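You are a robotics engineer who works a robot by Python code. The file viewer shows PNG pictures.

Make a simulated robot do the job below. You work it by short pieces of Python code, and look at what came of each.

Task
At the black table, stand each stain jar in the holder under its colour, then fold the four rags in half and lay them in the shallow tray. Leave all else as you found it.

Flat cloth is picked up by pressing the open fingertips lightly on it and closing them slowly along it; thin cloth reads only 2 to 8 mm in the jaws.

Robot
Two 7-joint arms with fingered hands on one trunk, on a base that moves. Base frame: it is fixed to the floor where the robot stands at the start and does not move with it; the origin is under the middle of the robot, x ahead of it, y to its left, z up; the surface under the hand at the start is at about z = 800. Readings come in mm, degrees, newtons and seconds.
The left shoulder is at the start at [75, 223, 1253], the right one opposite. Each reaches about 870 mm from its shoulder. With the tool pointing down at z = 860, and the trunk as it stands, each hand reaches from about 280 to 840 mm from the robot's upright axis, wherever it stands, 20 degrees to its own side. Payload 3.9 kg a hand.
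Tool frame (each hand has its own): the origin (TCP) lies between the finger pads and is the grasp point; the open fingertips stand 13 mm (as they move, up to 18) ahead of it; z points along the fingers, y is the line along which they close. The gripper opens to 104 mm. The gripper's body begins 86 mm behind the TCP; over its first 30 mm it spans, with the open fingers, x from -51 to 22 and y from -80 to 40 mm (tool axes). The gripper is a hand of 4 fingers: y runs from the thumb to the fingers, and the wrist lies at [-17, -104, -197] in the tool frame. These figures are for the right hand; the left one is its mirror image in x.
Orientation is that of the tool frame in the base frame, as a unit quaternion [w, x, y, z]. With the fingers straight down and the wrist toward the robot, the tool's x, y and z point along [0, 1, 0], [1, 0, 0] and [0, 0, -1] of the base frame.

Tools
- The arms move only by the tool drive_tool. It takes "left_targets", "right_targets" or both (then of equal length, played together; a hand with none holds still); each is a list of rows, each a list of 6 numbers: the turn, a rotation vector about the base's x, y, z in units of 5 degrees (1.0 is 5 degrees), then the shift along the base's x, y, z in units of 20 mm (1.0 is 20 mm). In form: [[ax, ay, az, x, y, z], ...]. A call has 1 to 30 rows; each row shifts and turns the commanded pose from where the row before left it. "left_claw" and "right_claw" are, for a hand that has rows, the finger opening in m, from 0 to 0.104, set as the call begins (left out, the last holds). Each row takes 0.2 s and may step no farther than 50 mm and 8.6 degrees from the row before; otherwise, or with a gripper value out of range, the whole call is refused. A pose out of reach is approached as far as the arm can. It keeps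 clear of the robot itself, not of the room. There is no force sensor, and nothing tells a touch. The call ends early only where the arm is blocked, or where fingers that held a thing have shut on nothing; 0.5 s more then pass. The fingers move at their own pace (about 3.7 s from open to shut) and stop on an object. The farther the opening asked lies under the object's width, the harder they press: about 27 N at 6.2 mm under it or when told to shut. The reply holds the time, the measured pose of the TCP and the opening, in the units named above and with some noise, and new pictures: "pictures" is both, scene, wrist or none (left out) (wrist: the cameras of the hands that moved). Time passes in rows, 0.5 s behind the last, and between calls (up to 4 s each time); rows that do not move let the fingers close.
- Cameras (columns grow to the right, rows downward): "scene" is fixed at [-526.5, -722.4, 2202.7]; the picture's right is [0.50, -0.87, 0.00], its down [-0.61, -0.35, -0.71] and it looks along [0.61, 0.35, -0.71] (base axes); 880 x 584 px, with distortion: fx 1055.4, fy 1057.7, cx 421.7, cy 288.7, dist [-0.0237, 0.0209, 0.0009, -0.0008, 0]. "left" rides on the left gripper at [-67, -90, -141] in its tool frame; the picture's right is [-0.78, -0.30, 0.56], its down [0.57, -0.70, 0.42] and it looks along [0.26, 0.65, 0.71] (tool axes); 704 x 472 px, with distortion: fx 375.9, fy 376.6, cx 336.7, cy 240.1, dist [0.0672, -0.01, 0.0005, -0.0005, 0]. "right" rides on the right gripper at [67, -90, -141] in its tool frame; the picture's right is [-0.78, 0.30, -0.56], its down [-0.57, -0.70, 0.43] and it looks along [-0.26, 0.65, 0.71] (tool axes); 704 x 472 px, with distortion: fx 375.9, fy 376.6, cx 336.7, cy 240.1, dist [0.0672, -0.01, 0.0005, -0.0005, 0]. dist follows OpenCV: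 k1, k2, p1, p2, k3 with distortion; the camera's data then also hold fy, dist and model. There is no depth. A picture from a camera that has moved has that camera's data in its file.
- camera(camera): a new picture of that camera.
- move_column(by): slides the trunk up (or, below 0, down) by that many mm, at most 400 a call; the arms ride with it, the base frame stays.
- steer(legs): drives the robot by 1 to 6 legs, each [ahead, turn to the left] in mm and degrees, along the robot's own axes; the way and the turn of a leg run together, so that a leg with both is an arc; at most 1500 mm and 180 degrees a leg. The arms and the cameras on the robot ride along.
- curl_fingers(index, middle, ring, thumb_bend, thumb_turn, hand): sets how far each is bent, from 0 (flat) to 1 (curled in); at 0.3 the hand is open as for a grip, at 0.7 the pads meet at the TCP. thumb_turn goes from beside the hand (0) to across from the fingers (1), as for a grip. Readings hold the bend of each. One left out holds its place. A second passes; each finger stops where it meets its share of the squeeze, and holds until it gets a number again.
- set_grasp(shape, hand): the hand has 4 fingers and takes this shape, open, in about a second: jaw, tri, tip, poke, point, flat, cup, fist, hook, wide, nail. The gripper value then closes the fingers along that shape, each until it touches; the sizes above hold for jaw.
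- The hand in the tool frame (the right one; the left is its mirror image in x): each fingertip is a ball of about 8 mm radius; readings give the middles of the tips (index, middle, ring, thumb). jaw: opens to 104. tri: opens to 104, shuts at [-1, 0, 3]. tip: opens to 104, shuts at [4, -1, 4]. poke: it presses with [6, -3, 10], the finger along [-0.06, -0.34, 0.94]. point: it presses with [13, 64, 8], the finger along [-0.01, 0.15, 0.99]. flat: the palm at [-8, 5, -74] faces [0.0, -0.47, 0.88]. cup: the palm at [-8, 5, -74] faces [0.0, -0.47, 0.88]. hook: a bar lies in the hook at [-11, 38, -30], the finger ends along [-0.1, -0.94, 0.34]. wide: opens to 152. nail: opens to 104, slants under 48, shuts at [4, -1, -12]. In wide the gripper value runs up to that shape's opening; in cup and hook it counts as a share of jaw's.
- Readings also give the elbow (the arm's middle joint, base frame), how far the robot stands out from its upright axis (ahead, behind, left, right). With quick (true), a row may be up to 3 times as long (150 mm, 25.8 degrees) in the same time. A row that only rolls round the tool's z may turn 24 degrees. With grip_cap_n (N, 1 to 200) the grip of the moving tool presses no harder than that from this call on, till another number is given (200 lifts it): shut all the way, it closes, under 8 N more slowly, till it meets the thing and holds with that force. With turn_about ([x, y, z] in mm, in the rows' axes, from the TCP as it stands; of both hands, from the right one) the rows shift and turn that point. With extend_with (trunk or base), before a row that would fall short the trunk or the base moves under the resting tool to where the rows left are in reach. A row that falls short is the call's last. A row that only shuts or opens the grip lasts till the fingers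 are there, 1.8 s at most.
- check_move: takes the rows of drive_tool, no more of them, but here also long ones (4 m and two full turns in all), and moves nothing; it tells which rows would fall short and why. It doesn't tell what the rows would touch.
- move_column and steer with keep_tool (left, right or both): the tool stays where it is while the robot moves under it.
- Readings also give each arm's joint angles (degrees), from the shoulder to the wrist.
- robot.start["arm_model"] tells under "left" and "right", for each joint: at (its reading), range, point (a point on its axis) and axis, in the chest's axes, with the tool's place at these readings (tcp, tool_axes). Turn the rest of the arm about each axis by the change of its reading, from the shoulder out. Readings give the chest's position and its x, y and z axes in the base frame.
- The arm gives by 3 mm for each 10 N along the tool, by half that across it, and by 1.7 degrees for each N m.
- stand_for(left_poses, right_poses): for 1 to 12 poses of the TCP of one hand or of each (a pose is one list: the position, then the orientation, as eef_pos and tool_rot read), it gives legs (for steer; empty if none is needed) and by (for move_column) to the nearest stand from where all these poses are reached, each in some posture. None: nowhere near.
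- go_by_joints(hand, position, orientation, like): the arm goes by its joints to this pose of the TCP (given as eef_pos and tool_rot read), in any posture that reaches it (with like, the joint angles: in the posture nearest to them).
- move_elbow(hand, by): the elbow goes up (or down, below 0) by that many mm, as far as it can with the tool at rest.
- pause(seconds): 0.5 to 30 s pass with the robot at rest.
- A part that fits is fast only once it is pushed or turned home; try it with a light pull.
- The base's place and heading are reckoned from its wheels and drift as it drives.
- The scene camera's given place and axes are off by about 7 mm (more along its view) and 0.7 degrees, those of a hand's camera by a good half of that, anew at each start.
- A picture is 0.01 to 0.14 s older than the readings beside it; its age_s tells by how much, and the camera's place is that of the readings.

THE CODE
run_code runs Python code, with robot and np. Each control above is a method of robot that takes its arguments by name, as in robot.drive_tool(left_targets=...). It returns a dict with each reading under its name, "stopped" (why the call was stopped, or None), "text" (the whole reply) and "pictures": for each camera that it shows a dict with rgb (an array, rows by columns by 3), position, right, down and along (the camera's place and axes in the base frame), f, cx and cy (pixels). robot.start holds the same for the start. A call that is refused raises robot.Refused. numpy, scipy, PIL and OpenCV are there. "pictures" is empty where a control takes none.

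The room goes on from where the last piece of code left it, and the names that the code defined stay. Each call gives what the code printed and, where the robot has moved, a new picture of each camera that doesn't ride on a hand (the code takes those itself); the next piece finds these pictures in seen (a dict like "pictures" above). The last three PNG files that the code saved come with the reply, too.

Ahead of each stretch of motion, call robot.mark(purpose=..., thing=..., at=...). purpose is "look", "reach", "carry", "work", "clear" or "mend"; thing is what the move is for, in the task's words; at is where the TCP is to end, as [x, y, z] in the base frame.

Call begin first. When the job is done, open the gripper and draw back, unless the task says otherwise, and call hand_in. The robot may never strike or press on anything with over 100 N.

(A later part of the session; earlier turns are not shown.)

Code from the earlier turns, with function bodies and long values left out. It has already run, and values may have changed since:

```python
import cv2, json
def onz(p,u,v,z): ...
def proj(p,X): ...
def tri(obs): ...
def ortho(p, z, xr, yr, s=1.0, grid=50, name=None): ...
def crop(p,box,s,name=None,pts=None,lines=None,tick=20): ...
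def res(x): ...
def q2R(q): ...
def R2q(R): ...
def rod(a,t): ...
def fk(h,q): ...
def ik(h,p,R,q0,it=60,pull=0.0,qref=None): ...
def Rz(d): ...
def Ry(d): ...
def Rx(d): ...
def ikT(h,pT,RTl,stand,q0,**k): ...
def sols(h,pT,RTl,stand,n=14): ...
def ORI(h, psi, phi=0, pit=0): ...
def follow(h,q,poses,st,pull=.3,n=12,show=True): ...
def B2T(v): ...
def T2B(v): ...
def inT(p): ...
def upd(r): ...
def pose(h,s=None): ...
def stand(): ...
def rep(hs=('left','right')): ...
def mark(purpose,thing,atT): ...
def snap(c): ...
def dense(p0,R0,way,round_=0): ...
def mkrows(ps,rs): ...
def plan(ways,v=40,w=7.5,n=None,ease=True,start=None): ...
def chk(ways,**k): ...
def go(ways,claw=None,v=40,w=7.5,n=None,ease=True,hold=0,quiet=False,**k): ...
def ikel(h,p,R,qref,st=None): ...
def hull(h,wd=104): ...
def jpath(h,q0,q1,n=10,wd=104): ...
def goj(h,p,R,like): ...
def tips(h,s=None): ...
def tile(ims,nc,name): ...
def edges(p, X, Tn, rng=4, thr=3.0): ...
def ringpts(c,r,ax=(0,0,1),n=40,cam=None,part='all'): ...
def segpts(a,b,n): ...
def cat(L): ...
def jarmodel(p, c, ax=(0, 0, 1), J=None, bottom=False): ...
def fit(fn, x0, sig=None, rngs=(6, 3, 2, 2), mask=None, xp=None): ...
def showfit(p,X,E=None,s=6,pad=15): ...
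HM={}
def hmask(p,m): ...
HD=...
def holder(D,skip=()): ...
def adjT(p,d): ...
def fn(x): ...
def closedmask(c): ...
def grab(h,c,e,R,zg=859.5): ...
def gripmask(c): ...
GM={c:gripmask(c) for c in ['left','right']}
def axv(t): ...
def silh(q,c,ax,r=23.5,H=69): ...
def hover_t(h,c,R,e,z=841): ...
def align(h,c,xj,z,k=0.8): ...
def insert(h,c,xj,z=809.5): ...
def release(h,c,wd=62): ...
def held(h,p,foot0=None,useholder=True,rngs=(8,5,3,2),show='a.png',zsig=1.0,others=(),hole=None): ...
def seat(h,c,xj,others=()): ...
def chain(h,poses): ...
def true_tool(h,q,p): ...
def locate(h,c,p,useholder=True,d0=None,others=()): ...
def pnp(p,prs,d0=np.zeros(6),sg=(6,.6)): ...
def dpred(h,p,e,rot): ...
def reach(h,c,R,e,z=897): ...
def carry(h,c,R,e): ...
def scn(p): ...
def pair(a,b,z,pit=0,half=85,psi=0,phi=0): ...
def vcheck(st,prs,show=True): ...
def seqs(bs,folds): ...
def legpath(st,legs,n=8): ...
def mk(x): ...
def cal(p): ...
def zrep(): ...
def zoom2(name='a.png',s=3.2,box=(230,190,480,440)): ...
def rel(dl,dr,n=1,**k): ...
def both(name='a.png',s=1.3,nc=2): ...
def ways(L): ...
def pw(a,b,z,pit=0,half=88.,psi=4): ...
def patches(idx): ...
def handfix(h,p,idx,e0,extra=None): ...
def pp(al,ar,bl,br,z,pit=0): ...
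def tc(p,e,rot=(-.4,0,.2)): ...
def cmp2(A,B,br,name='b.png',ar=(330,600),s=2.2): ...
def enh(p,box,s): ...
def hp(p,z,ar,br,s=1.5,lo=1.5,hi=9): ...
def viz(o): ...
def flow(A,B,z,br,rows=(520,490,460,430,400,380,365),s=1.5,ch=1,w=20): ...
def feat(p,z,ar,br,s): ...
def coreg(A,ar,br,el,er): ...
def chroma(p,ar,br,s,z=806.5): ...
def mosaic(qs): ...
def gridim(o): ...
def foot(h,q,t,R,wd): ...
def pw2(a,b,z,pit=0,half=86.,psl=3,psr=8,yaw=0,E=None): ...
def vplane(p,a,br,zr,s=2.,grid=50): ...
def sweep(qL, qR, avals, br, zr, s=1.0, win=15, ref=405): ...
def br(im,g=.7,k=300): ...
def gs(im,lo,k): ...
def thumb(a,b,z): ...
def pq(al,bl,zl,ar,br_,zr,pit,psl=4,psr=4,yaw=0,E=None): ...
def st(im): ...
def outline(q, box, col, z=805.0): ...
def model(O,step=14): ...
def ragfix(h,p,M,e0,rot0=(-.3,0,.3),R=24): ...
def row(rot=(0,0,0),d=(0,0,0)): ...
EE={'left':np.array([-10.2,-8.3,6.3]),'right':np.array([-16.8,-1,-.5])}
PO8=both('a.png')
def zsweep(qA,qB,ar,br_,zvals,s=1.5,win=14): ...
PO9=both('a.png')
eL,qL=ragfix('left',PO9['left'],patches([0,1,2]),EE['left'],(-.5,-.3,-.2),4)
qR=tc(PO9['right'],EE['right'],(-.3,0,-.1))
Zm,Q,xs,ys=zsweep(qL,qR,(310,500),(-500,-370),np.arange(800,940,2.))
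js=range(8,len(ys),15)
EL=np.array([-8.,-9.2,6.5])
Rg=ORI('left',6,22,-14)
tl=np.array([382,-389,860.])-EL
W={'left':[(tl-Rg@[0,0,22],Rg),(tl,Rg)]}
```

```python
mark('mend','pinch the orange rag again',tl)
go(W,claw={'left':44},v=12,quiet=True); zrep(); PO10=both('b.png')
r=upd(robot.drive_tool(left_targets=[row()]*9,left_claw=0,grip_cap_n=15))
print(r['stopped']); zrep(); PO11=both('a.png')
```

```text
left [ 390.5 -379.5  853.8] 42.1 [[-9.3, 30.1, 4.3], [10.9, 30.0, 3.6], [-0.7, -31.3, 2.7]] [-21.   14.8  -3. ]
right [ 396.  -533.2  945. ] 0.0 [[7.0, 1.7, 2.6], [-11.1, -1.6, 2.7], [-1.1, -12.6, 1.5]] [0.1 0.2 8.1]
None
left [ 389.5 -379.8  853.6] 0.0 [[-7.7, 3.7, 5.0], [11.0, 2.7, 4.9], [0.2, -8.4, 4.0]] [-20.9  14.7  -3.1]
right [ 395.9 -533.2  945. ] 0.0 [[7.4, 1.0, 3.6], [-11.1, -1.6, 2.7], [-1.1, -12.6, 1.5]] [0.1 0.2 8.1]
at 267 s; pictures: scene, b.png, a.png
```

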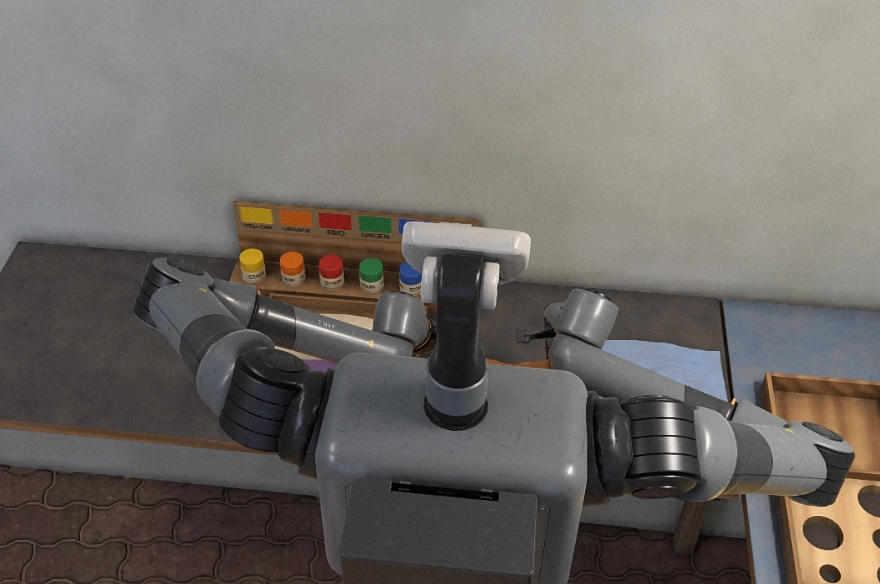

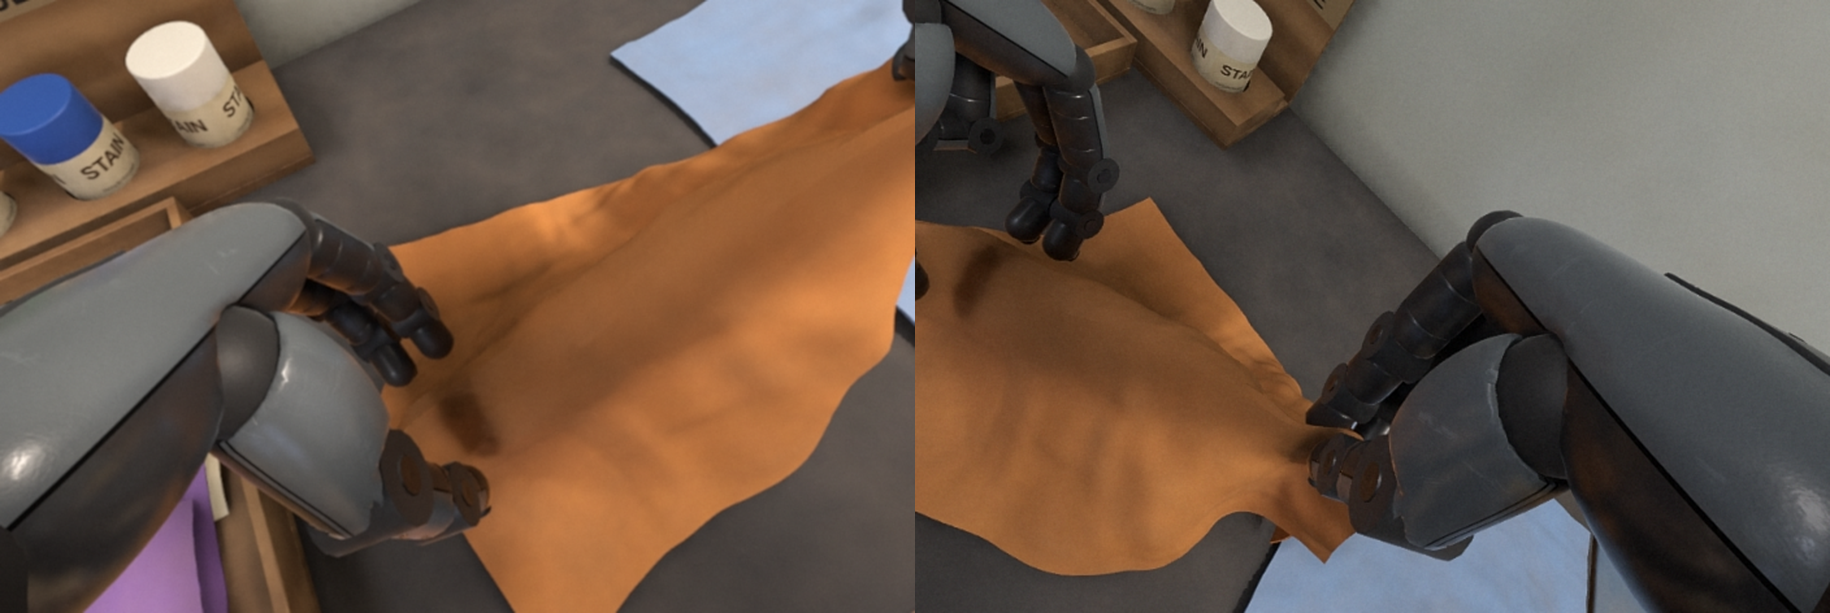

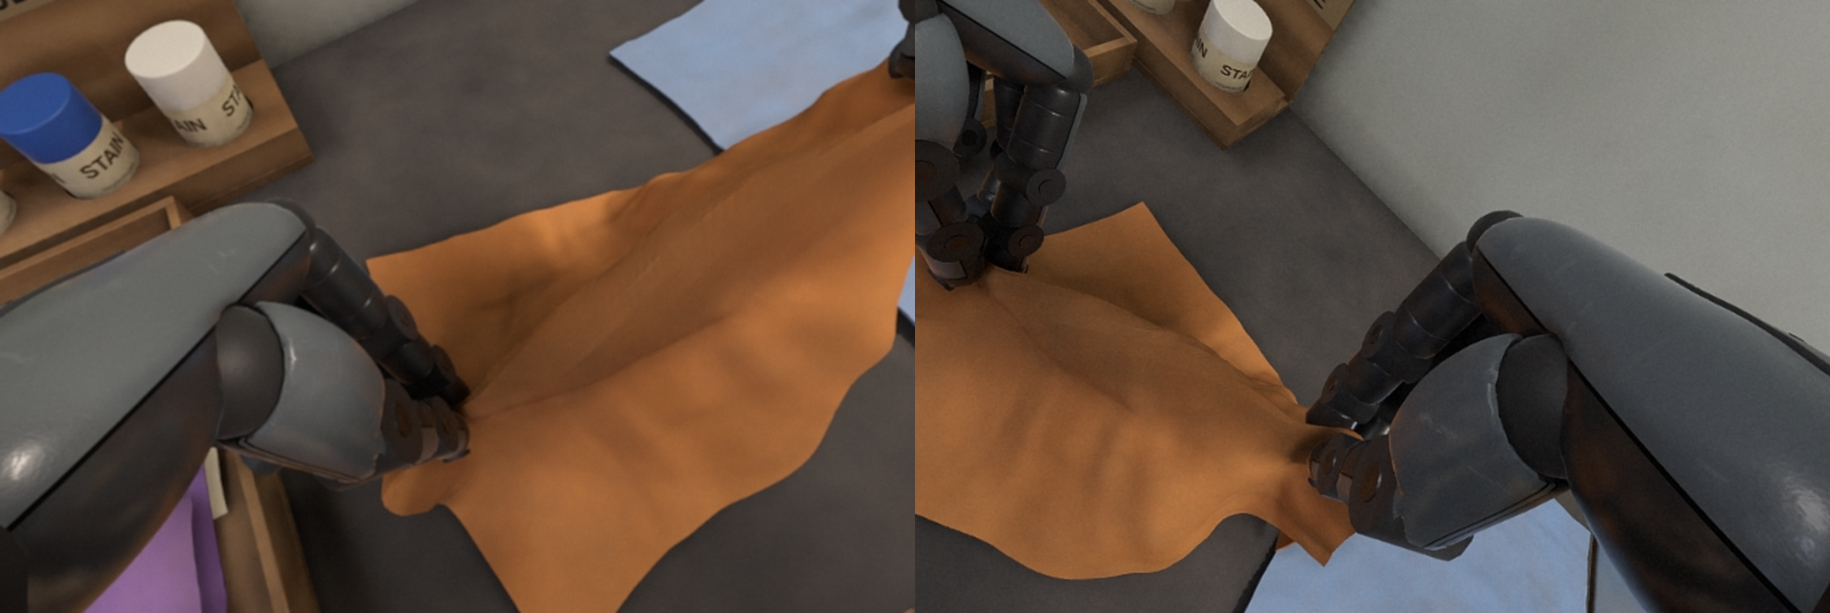

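```python
EE={'left':np.array([-8.,-9.2,6.]),'right':np.array([-17.,-1,-1.])}
W={'left':[(np.array([388,-372,935.])-EE['left'],ORI('left',5,6,-2)),pq(400,-340,1000,400,-509,1000,8,5,5)['left']],
   'right':[pq(0,0,0,386,-535,962,2,5,6)['right'],pq(400,-340,1000,400,-509,1000,8,5,5)['right']]}
mark('carry','orange rag',W['right'][-1][0])
go(W,v=22); zrep()
PO12=both('a.png')
eL,qL=ragfix('left',PO12['left'],patches([0,1,2]),EE['left'],(-.5,-.3,0),4)
qR=tc(PO12['right'],EE['right'],(-.3,0,-.1))
tile([gs(vplane(qL,400,(-590,-270),(780,1040),2.7),20,1.4),gs(vplane(qR,400,(-590,-270),(780,1040),2.7),20,1.4)],2,'b.png')
```

```text
left [ 408.1 -330.1  994.2] y [0.99, -0.09, 0.14] z [0.14, -0.0, -0.99] w 0.0 q [75.0, 66.0, -97.0, 136.0, 22.0, -69.0, 101.0] el [ 197.   22. 1273.]
right [ 417.2 -507.5 1001.5] y [0.99, 0.09, 0.14] z [0.14, 0.0, -0.99] w 0.0 q [30.0, 54.0, -51.0, 134.0, 14.0, -82.0, 69.0] el [ 127. -834. 1106.]
t 269.0 stand [ -92.6 -405.9    0.4 1254.2]
left [ 408.1 -330.1  994.2] 0.0 [[-7.7, 3.7, 5.0], [11.0, 1.9, 4.1], [0.2, -8.4, 4.0]] [ 0.1 -8.1 -5.2]
right [ 417.2 -507.5 1001.5] 0.0 [[7.3, 1.5, 2.6], [-11.1, -1.6, 2.7], [-1.1, -12.6, 1.5]] [-0.4 -8.2  5. ]
left [-7.95, -8.01, 3.72, -0.55, -0.44, -0.18] (22, 0.12) true [ 401.4 -338.3  998.8] e [-6.7 -8.2  4.6]
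at 269 s; pictures: scene, a.png, b.png
```

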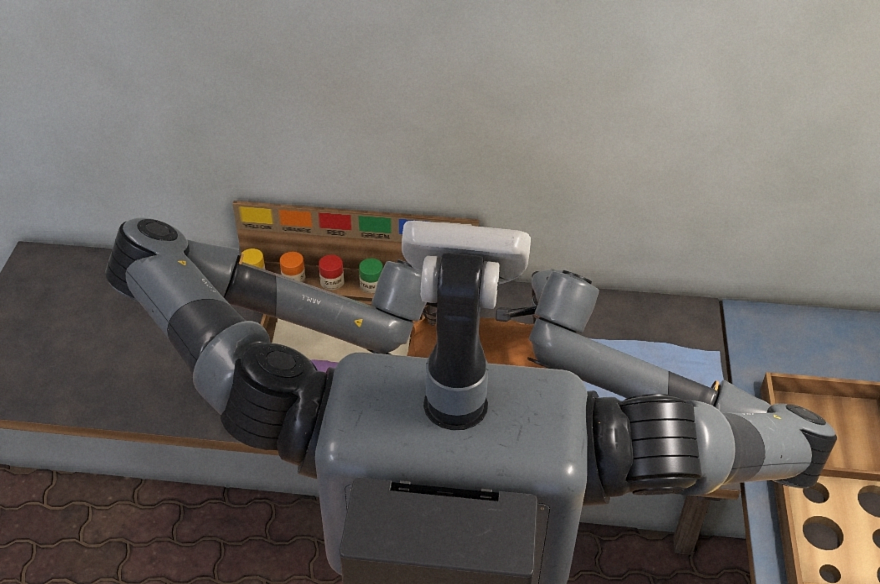

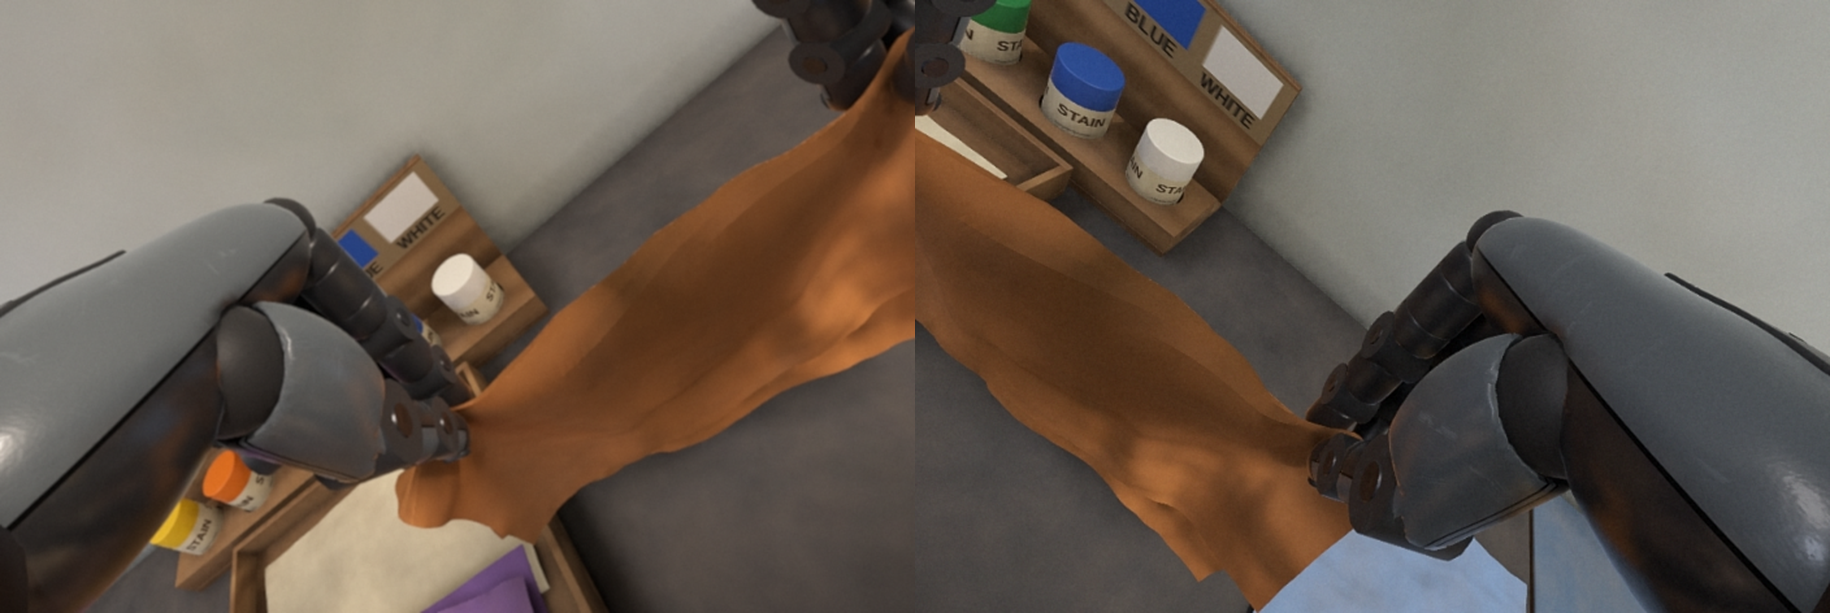

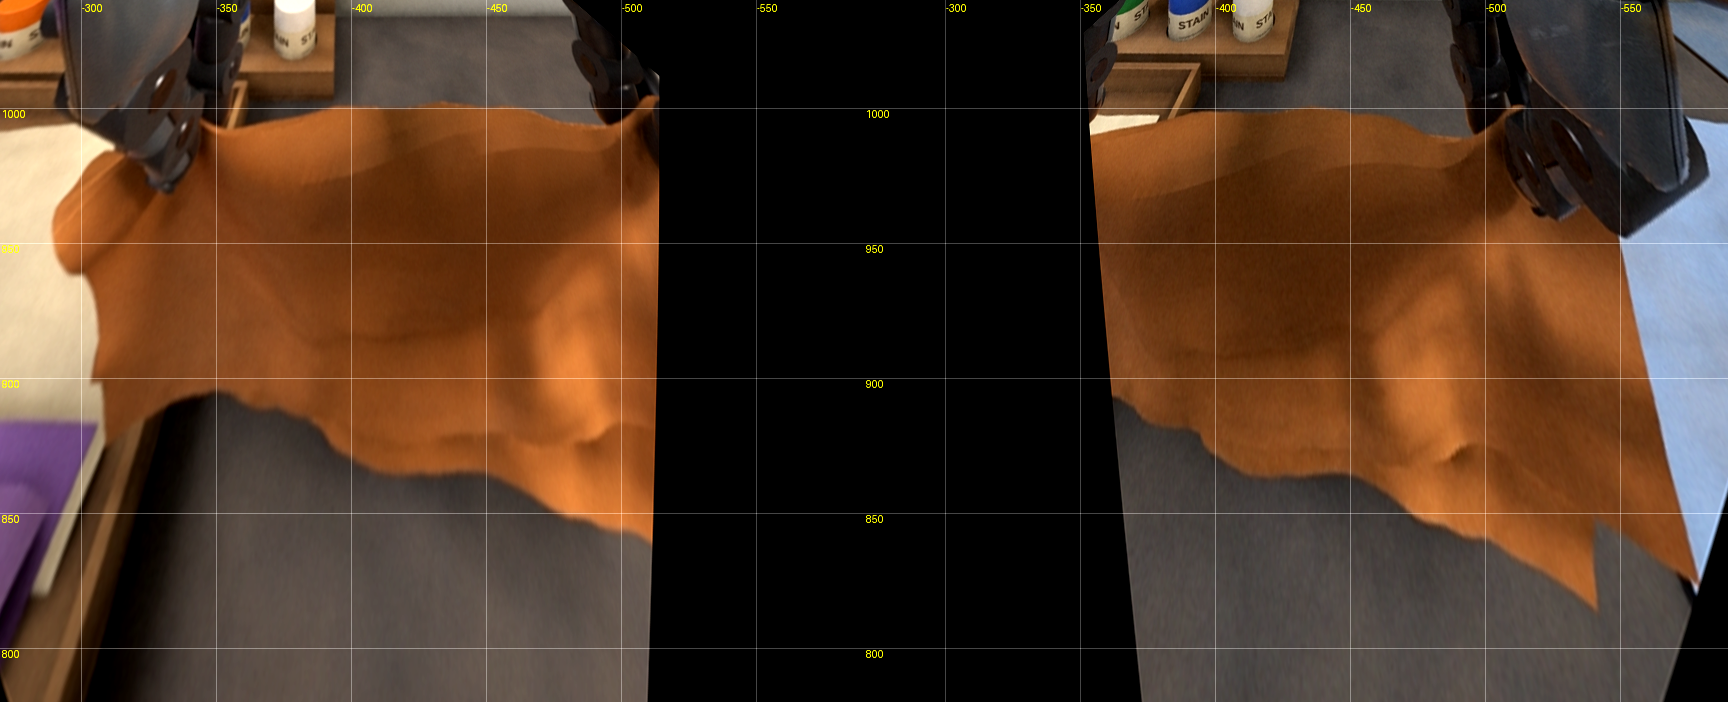

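```python
print(HD)
eR,qR=ragfix('right',PO12['right'],patches([0,1]),EE['right'],(-.3,0,-.1),4)
tile([gs(vplane(qL,400,(-590,-280),(800,930),5.6,10),25,1.7),gs(vplane(qR,400,(-590,-280),(800,930),5.6,10),25,1.7)],1,'b.png')
print(qL['position'],qR['position'])
tile([gs(ortho(qL,803.5,(560,720),(-600,-280),2.8,50),0,1.5),gs(ortho(qR,803.5,(560,720),(-600,-280),2.8,50),0,1.5)],2,'a.png')
```

```text
{'sp': np.float64(74.330512813365), 'rh': np.float64(22.852131385791623), 'af': np.float64(586.5965188974234), 'ab': 658.5, 'br': np.float64(-388.4733644321095), 'bl': np.float64(67.58297292814387), 'ap': np.float64(683.8088896236384), 'z0': np.float64(906.6909684281403), 'z1': np.float64(943.4556198809381), 'hw': np.float64(29.755153612547403), 'db': np.float64(0.17620069515329342), 'ta': 578.0, 'tr': -306.6, 'tl': -14.0, 'tz': 830.0}
right [-9.08, -1.11, -1.67, -0.41, -0.0, 0.06] (47, 0.12) true [ 400.2 -509.4  999.3] e [-17.   -1.9  -2.2]
[ 285.7 -396.3 1124.7] [ 293.6 -448.1 1125. ]
at 269 s; pictures: b.png, a.png
```

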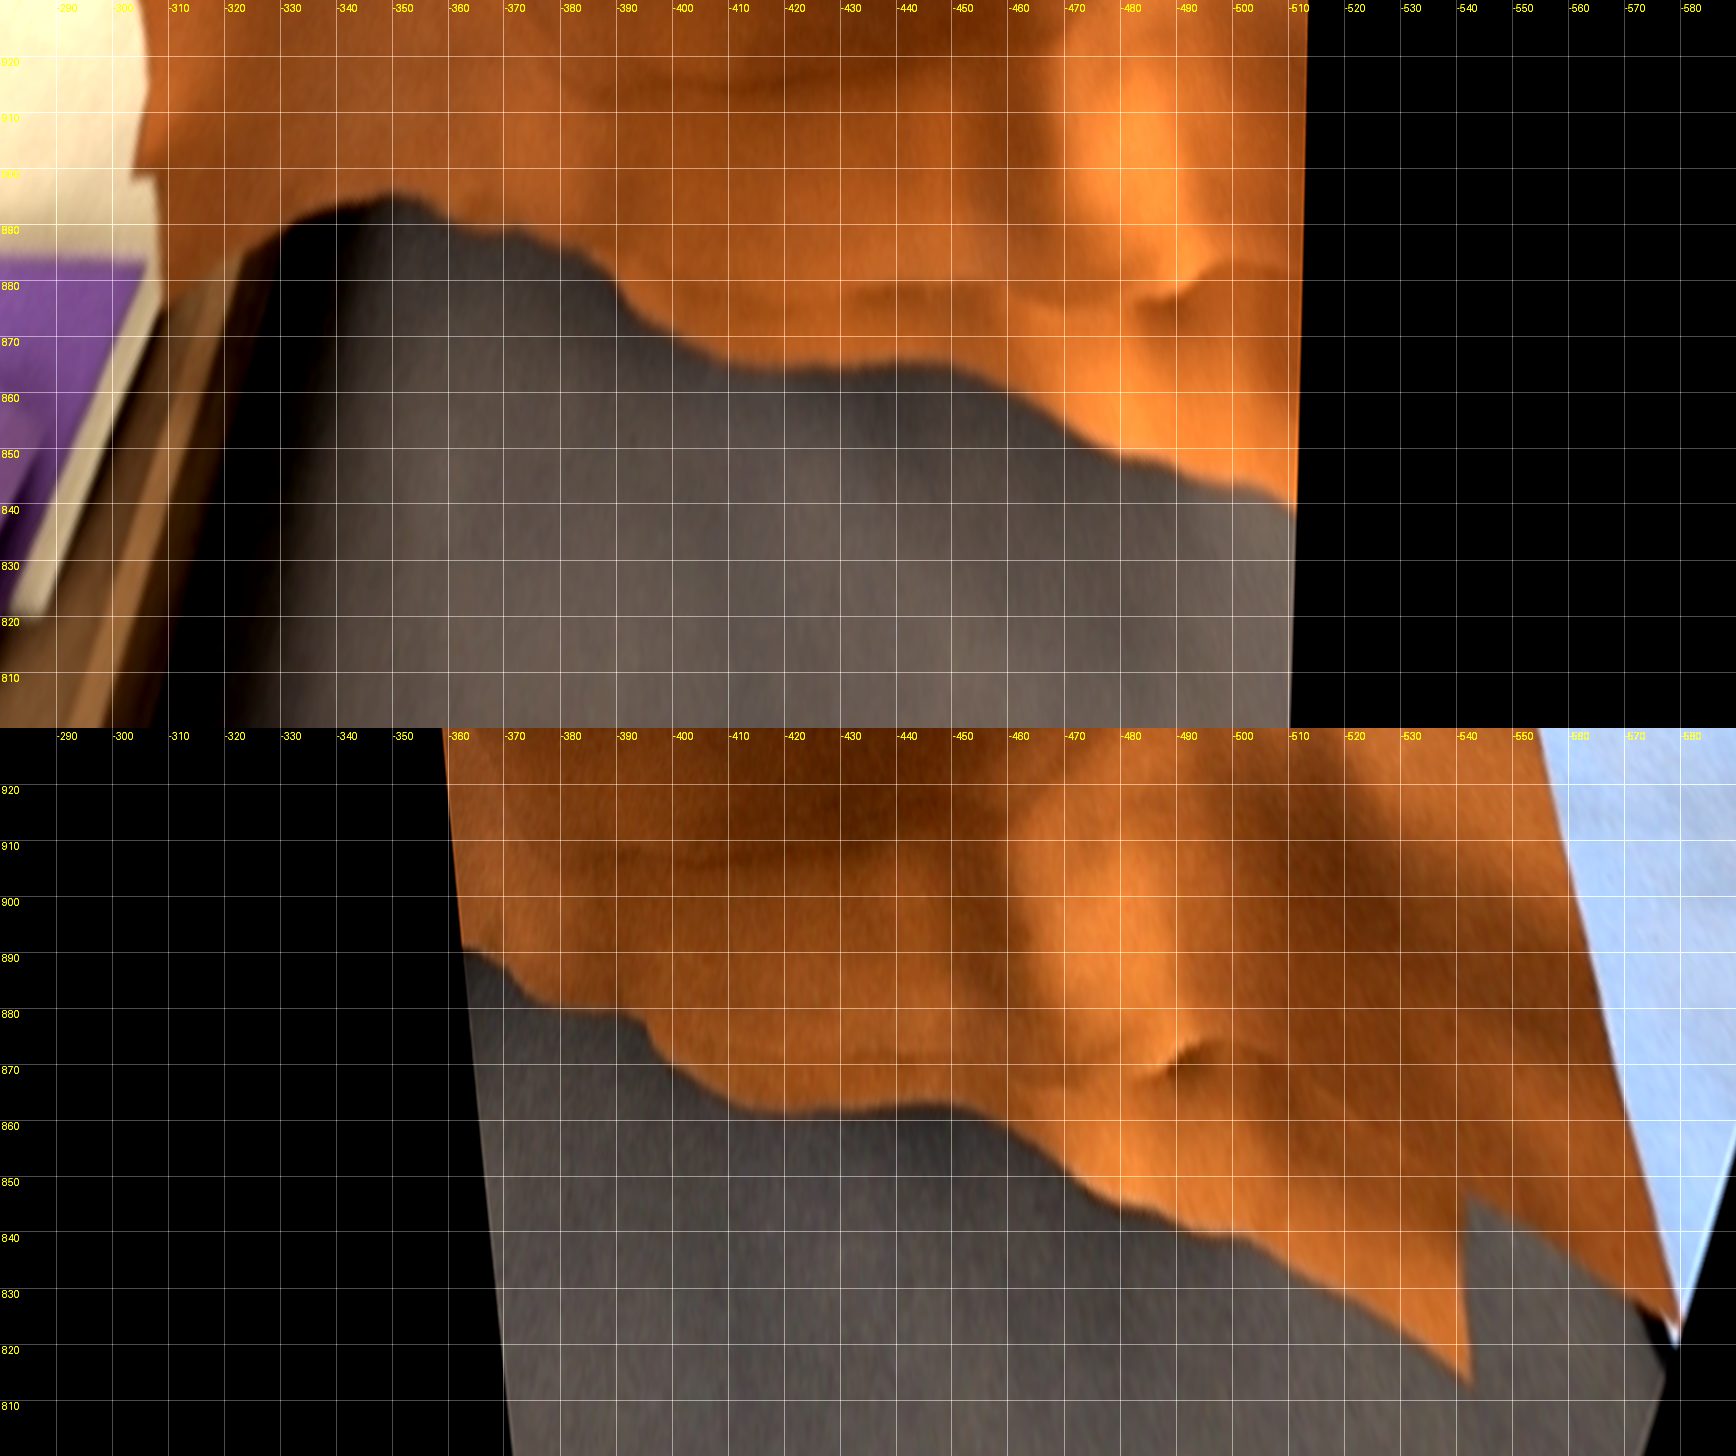

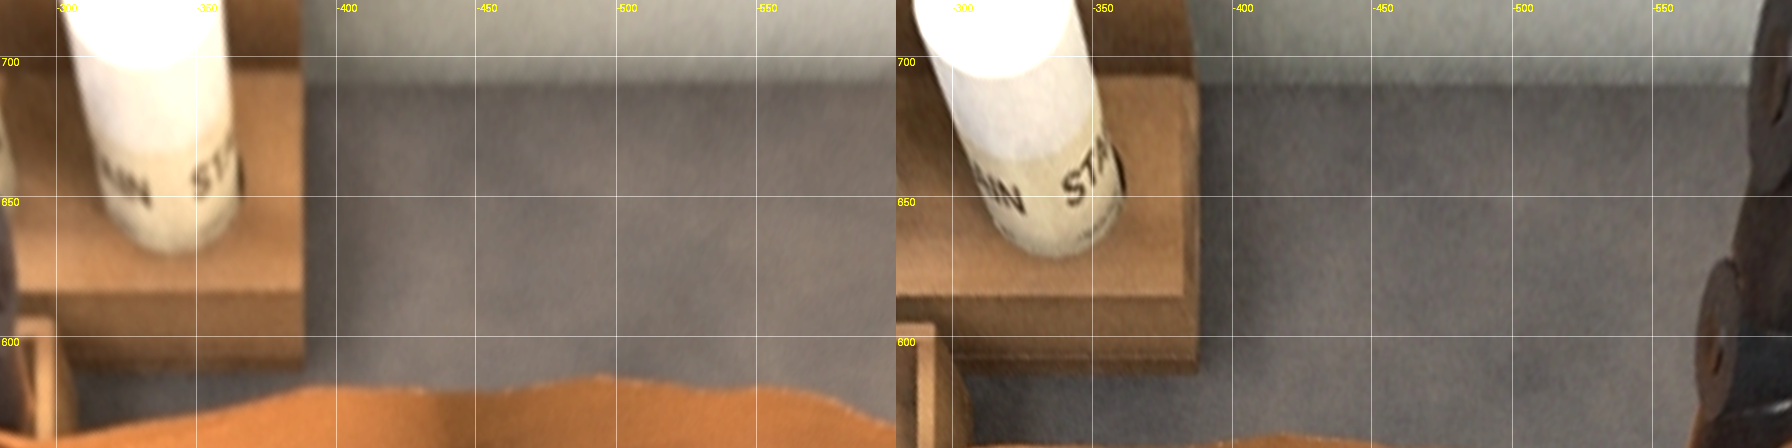

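```python
def tv(a,l,r):
    u=proj(qL,np.array([[a,*l]],float))[0]; v=proj(qR,np.array([[a,*r]],float))[0]; return tri([(qL,*u),(qR,*v)])
for n,l,r in [('far',(-482,848),(-481,844.5)),('far',(-502,843),(-501,839)),('far',(-416,863.5),(-420,861)),('far',(-443,866),(-446,863)),('far',(-394,874),(-399,871)),('near',(-500,883.5),(-496,874)),('near',(-491,877),(-488,868.5)),('near',(-472,875),(-465,866)),('near',(-368,888),(-379,880)),('crease',(-415,914),(-408,906))]:
    print(n,tv(400,l,r))
X,q,ys,zs=sweep(qL,qR,np.arange(360,440,1.),(-505,-375),(850,1005),1,12,400)
for i in range(5,len(zs),10):
    print(int(zs[i]),' '.join('%3d/%4d%s'%(X[i,j,0],X[i,j,2],'*' if q[i,j]>.95 else ' ') for j in range(15,len(ys)-10,12)))
print(ys[15:len(ys)-10:12])
```

```text
far (array([ 396.2, -479.6,  856. ]), [0.5, 0.5])
far (array([ 395.4, -498.4,  852.8]), [0.6, 0.6])
far (array([ 408.6, -417.8,  841.8]), [0.8, 0.8])
far (array([ 405.6, -445.8,  851.3]), [0.8, 0.8])
far (array([ 411.4, -394. ,  846.3]), [1.1, 1.1])
near (array([ 386.6, -489.2,  908.8]), [1.3, 1.3])
near (array([ 389.4, -483.4,  897.2]), [1.2, 1.2])
near (array([ 383.8, -462.1,  908. ]), [1.0, 1.0])
near (array([ 429.4, -360.9,  820.1]), [3.2, 3.2])
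crease (array([ 386.6, -413.2,  936.2]), [1.2, 1.2])
1000 439/ 957  422/ 975  360/1043  426/ 971  372/1030  366/1037  417/ 981  416/ 982  408/ 991 
990 438/ 945  413/ 974  394/ 997  396/ 994  391/1000  369/1026  360/1037  361/1035  404/ 985 
980 385/ 998  383/1001  389/ 993  387/ 996  396/ 985  390/ 992  380/1005  360/1030  361/1029 
970 381/ 995  366/1016  388/ 986  384/ 991  390/ 983  392/ 980* 384/ 991  388/ 986  383/ 993 
960 413/ 941  400/ 960  388/ 977  376/ 994  381/ 987  402/ 957  428/ 919  394/ 968  383/ 984 
950 439/ 890  403/ 945  363/1006  366/1001  376/ 986  439/ 890  421/ 917  405/ 942* 388/ 968 
940 380/ 972  373/ 983  378/ 975  367/ 993  363/ 999  438/ 878  401/ 938  394/ 949* 371/ 986 
930 381/ 962  392/ 943  385/ 955  369/ 982  364/ 991  413/ 907  382/ 960  376/ 970  401/ 928 
920 380/ 955  400/ 920  389/ 939  386/ 945  389/ 939  363/ 986  385/ 946  384/ 948  393/ 932 
910 382/ 943  371/ 964  431/ 851  387/ 934  367/ 971  388/ 932  386/ 936* 384/ 940* 394/ 921 
900 393/ 913  391/ 917  389/ 921  387/ 925  369/ 960  390/ 919  387/ 925  385/ 929* 393/ 913 
890 402/ 885  399/ 892  405/ 879  384/ 922  389/ 912  389/ 912  387/ 916  385/ 920  387/ 916 
880 406/ 867  402/ 875  374/ 935  370/ 944  360/ 965  376/ 931  389/ 903  382/ 918  381/ 920 
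870 405/ 858  400/ 870  396/ 878  388/ 896  386/ 901  392/ 887  396/ 878  387/ 898  380/ 914 
860 404/ 850  399/ 862  394/ 873  388/ 887  389/ 885  396/ 869  396/ 869* 394/ 873* 395/ 871 
[-390. -402. -414. -426. -438. -450. -462. -474. -486.]
at 269 s; pictures: none, as the robot has not moved
```

```python
EE={'left':np.array([-8.,-8.8,6.]),'right':np.array([-17.,-1.5,-1.3])}
def pr(a,z,pit,bc=-445,half=85.5,da=0,dz=0,ps=5): return pq(a+da/2,bc+half,z+dz/2,a-da/2,bc-half,z-dz/2,pit,ps,ps)
W=[pr(330,990,4,-438),pr(305,968,2),pr(345,940,0),pr(400,886,0),pr(440,848,0),pr(458,832,0)]
tr=chk(ways(W),v=18)
```

```text
19 rows: every row is in reach
left fingertips at the last pose, as now bent (base frame): [[573.0, -145.0, 821.0], [565.0, -129.0, 822.0], [553.0, -113.0, 890.0], [558.0, -143.0, 822.0]]
right fingertips at the last pose, as now bent (base frame): [[642.0, -293.0, 830.0], [649.0, -310.0, 831.0], [654.0, -329.0, 898.0], [634.0, -307.0, 831.0]]
at 270 s; pictures: scene
```

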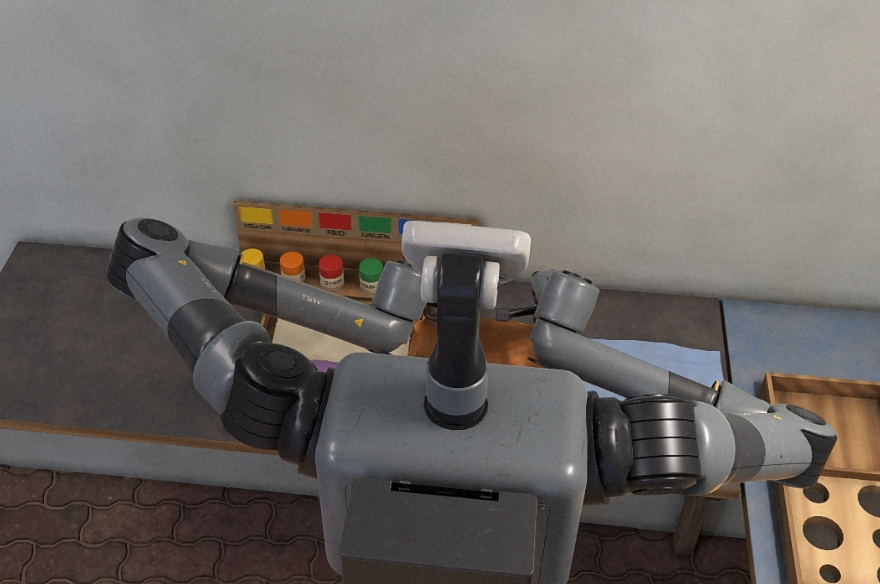

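```python
mark('mend','orange rag, even its halves',pr(458,832,0)['right'][0])
go(ways([pr(318,999,-10,-442)]),v=22); 
PO13=both('a.png')
qL2=tc(PO13['left'],EE['left'],(-.55,-.44,-.18)); qR2=tc(PO13['right'],EE['right'],(-.41,0,.06))
def hangcam(q,p,E):
    # camera in a frame that rides with the mid point of the two pinches
    m=(pose('left',p['S'])[0]+E['left']+pose('right',p['S'])[0]+E['right'])/2; q=dict(q); q['position']=q['position']-m+np.array([400,-424,1000.]); return q
HA={'left':hangcam(tc(PO12['left'],EE['left'],(-.55,-.44,-.18)),PO12['left'],EE),'right':hangcam(tc(PO12['right'],EE['right'],(-.41,0,.06)),PO12['right'],EE)}
HB={'left':hangcam(qL2,PO13['left'],EE),'right':hangcam(qR2,PO13['right'],EE)}
print([x['position'] for x in (*HA.values(),*HB.values())])
```

```text
left [ 325.9 -347.9  992.8] y [0.98, -0.08, -0.18] z [-0.18, 0.0, -0.98] w 0.0 q [80.0, 66.0, -93.0, 143.0, 48.0, -73.0, 99.0] el [ 206.   13. 1291.]
right [ 335.1 -526.6 1000. ] y [0.98, 0.09, -0.17] z [-0.17, -0.0, -0.99] w 0.0 q [25.0, 57.0, -42.0, 144.0, 36.0, -94.0, 67.0] el [ 110. -848. 1112.]
t 271.7 stand [ -92.5 -406.     0.4 1254.1]
[array([ 284.2, -397. , 1125.9]), array([ 293.5, -447.8, 1125.7]), array([ 329.5, -398.2, 1154.8]), array([ 338.2, -447.4, 1152.7])]
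at 272 s; pictures: scene, a.png
```

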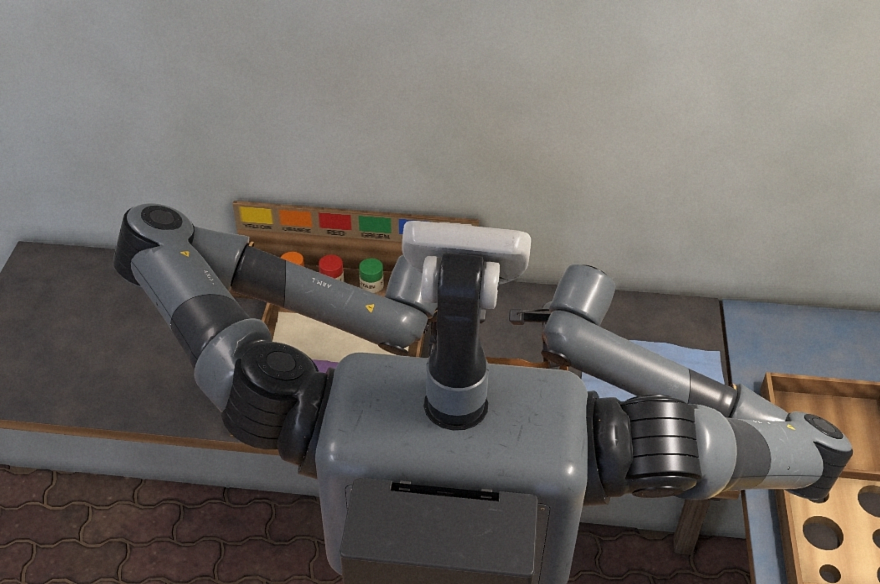

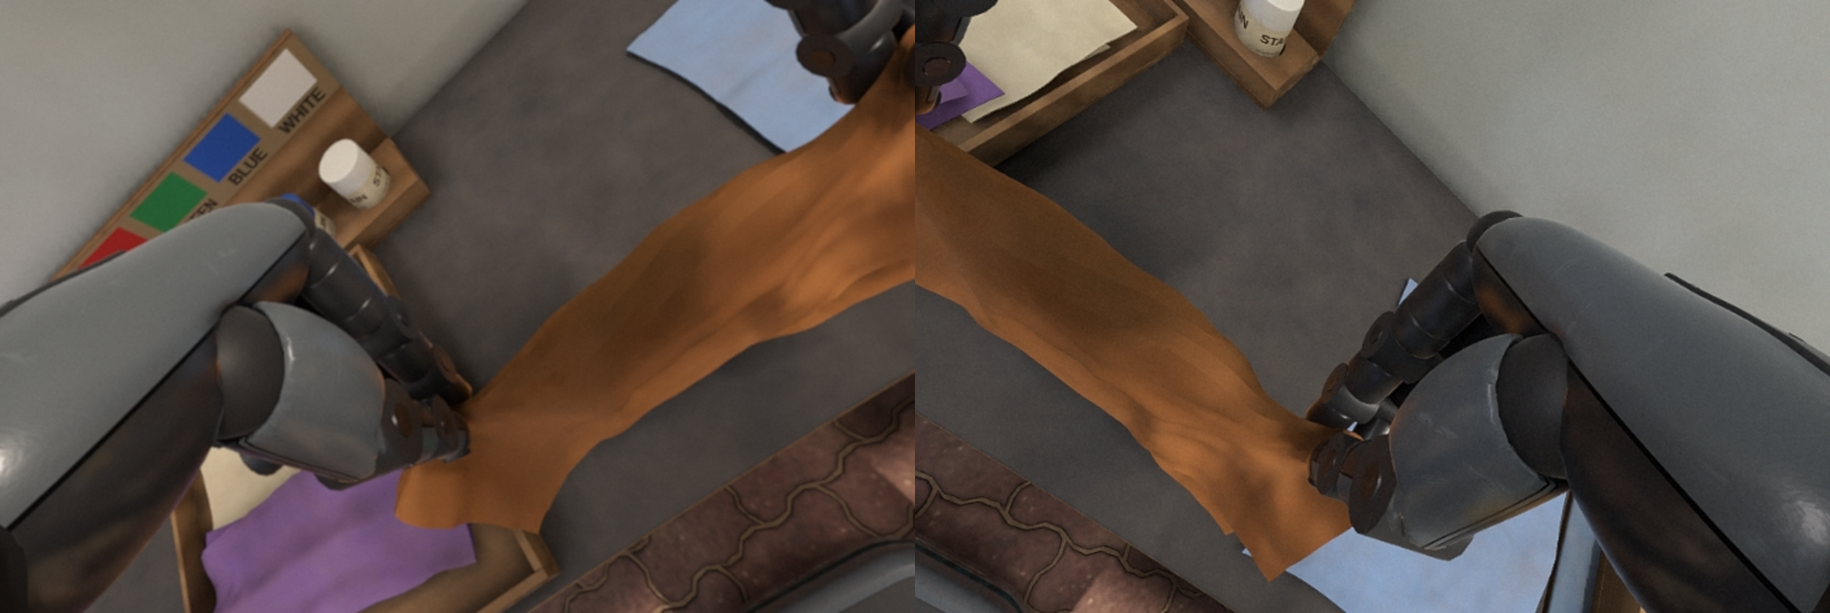

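```python
tile([gs(crop(PO12['left'],(290,330,490,450),4.4),20,1.7),gs(crop(PO13['left'],(290,330,490,450),4.4),20,1.7),gs(crop(PO12['right'],(140,350,340,470),4.4),20,1.7),gs(crop(PO13['right'],(140,350,340,470),4.4),20,1.7)],2,'a.png')
```

```text
at 272 s; pictures: a.png
```

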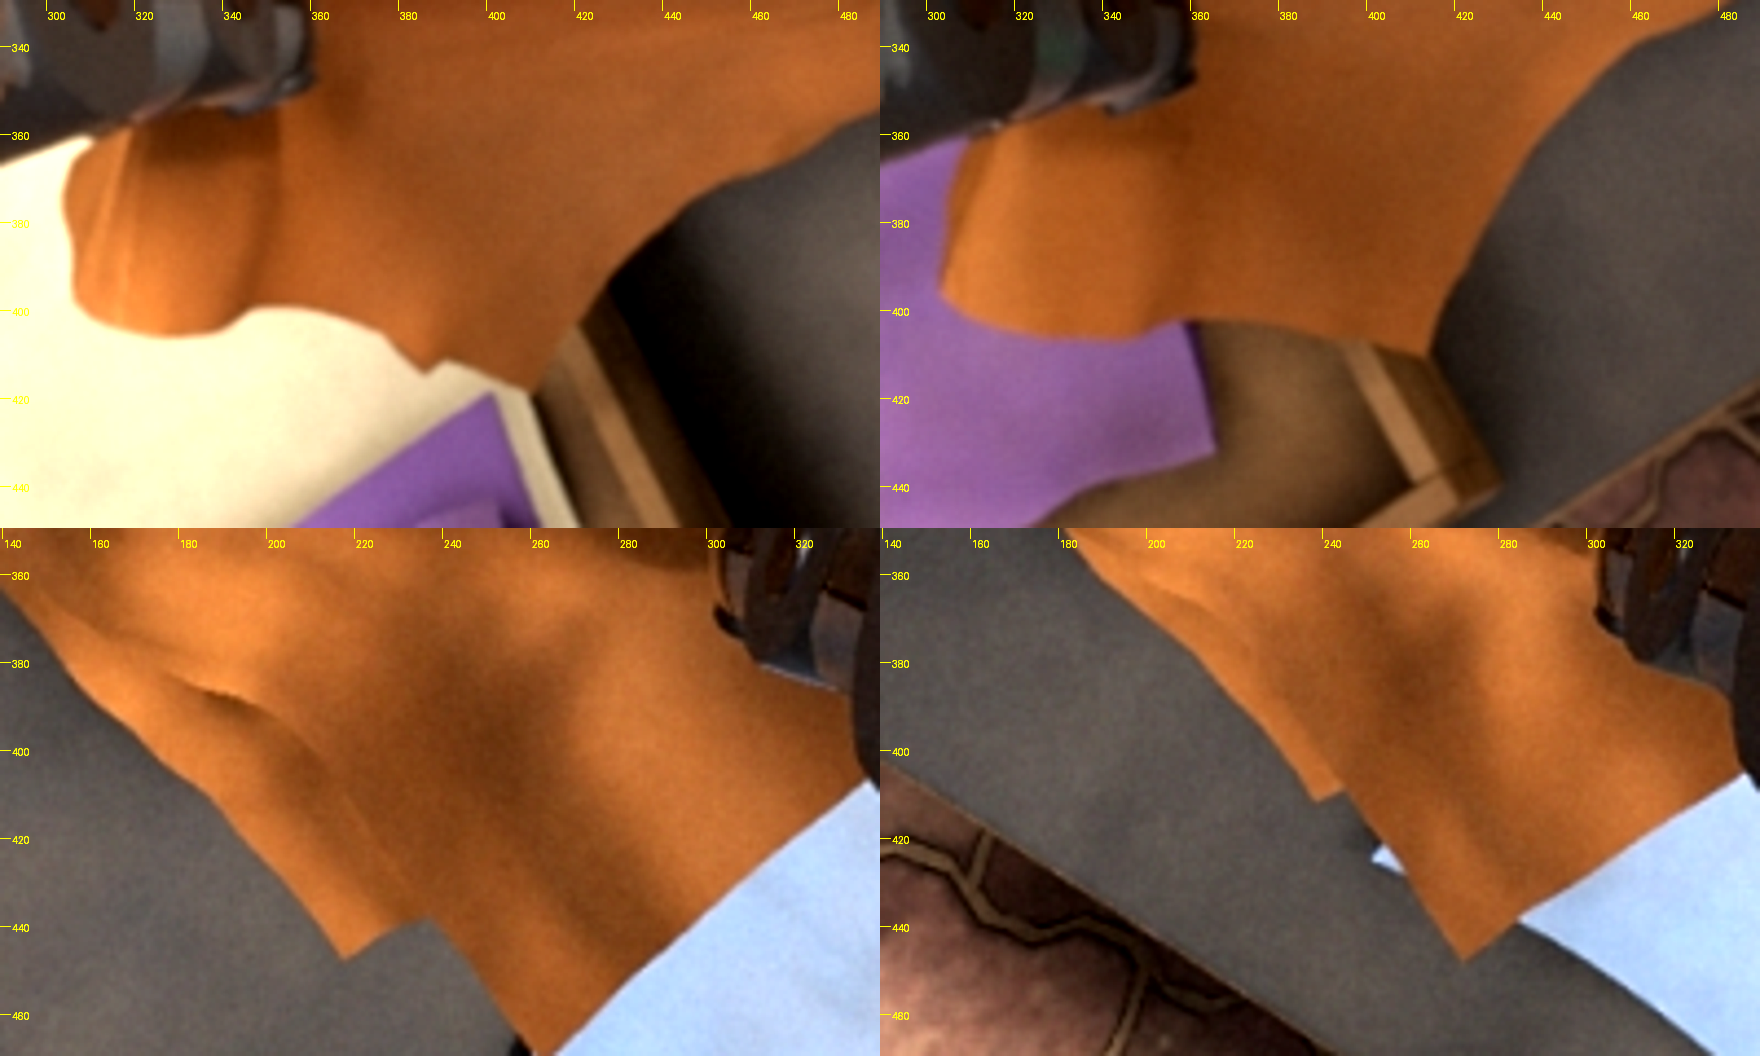

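```python
print('R far',tri([(HA['right'],218,447.5),(HB['right'],239,411.5)]))
print('R near',tri([(HA['right'],263,471.5),(HB['right'],272.5,448)]))
print('L a',tri([(HA['left'],410,418.5),(HB['left'],414.5,410.5)]))
print('L b',tri([(HA['left'],386,415),(HB['left'],414.5,410.5)]))
for h in ['left','right']: print(pose(h,PO12['left']['S'])[0]+EE[h])
def pts(p,uv): return [np.round(onz(p,*uv,z),0) for z in (820,840,860,880,900,920)]
print(pts(HA['left'],(410,418.5))); print(pts(HA['left'],(386,415))); print(pts(HB['left'],(414.5,410.5)))
```

```text
R far (array([ 358.9, -508.2,  934.7]), [2.3, 2.3])
R near (array([ 352.1, -523.8,  959.5]), [3.0, 3.0])
L a (array([ 350.6, -345. ,  981.5]), [1.3, 1.3])
L b (array([ 347.9, -347.4, 1000.1]), [2.1, 2.1])
[ 400.1 -338.9 1000.2]
[ 400.2 -509.  1000.2]
[array([ 425., -290.,  820.]), array([ 416., -297.,  840.]), array([ 406., -304.,  860.]), array([ 397., -311.,  880.]), array([ 388., -318.,  900.]), array([ 379., -325.,  920.])]
[array([ 439., -271.,  820.]), array([ 428., -280.,  840.]), array([ 418., -288.,  860.]), array([ 408., -296.,  880.]), array([ 398., -304.,  900.]), array([ 388., -312.,  920.])]
[array([ 370., -293.,  820.]), array([ 368., -299.,  840.]), array([ 365., -305.,  860.]), array([ 363., -312.,  880.]), array([ 360., -318.,  900.]), array([ 358., -324.,  920.])]
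at 272 s; pictures: none, as the robot has not moved
```

```python
W=[pr(312,968,-13),pr(348,938,-16),pr(385,900,-19),pr(412,873,-20)]
tr=chk(ways(W+[pr(460,832,-20)]),v=15)
go(ways(W),v=15)
PO14=both('a.png')
qL2=tc(PO14['left'],EE['left'],(-.55,-.44,-.18)); qR2=tc(PO14['right'],EE['right'],(-.41,0,.06))
tile([gs(ortho(qL2,806,(240,520),(-600,-290),2.85,50),20,1.4),gs(ortho(qR2,806,(240,520),(-600,-290),2.85,50),20,1.4)],2,'b.png')
```

```text
17 rows: every row is in reach
left fingertips at the last pose, as now bent (base frame): [[573.0, -145.0, 820.0], [565.0, -128.0, 821.0], [574.0, -103.0, 887.0], [559.0, -142.0, 825.0]]
right fingertips at the last pose, as now bent (base frame): [[642.0, -293.0, 829.0], [650.0, -310.0, 831.0], [676.0, -319.0, 895.0], [635.0, -306.0, 836.0]]
left [ 419.8 -351.   867.5] y [0.94, -0.09, -0.34] z [-0.34, -0.0, -0.94] w 0.0 q [73.0, 49.0, -96.0, 109.0, 56.0, -58.0, 83.0] el [ 242.  -38. 1229.]
right [ 428.7 -529.   874.7] y [0.94, 0.09, -0.33] z [-0.34, -0.0, -0.94] w 0.0 q [32.0, 45.0, -50.0, 110.0, 40.0, -81.0, 54.0] el [ 147. -799. 1083.]
t 276.6 stand [ -92.9 -405.9    0.4 1253.1]
at 277 s; pictures: scene, a.png, b.png
```

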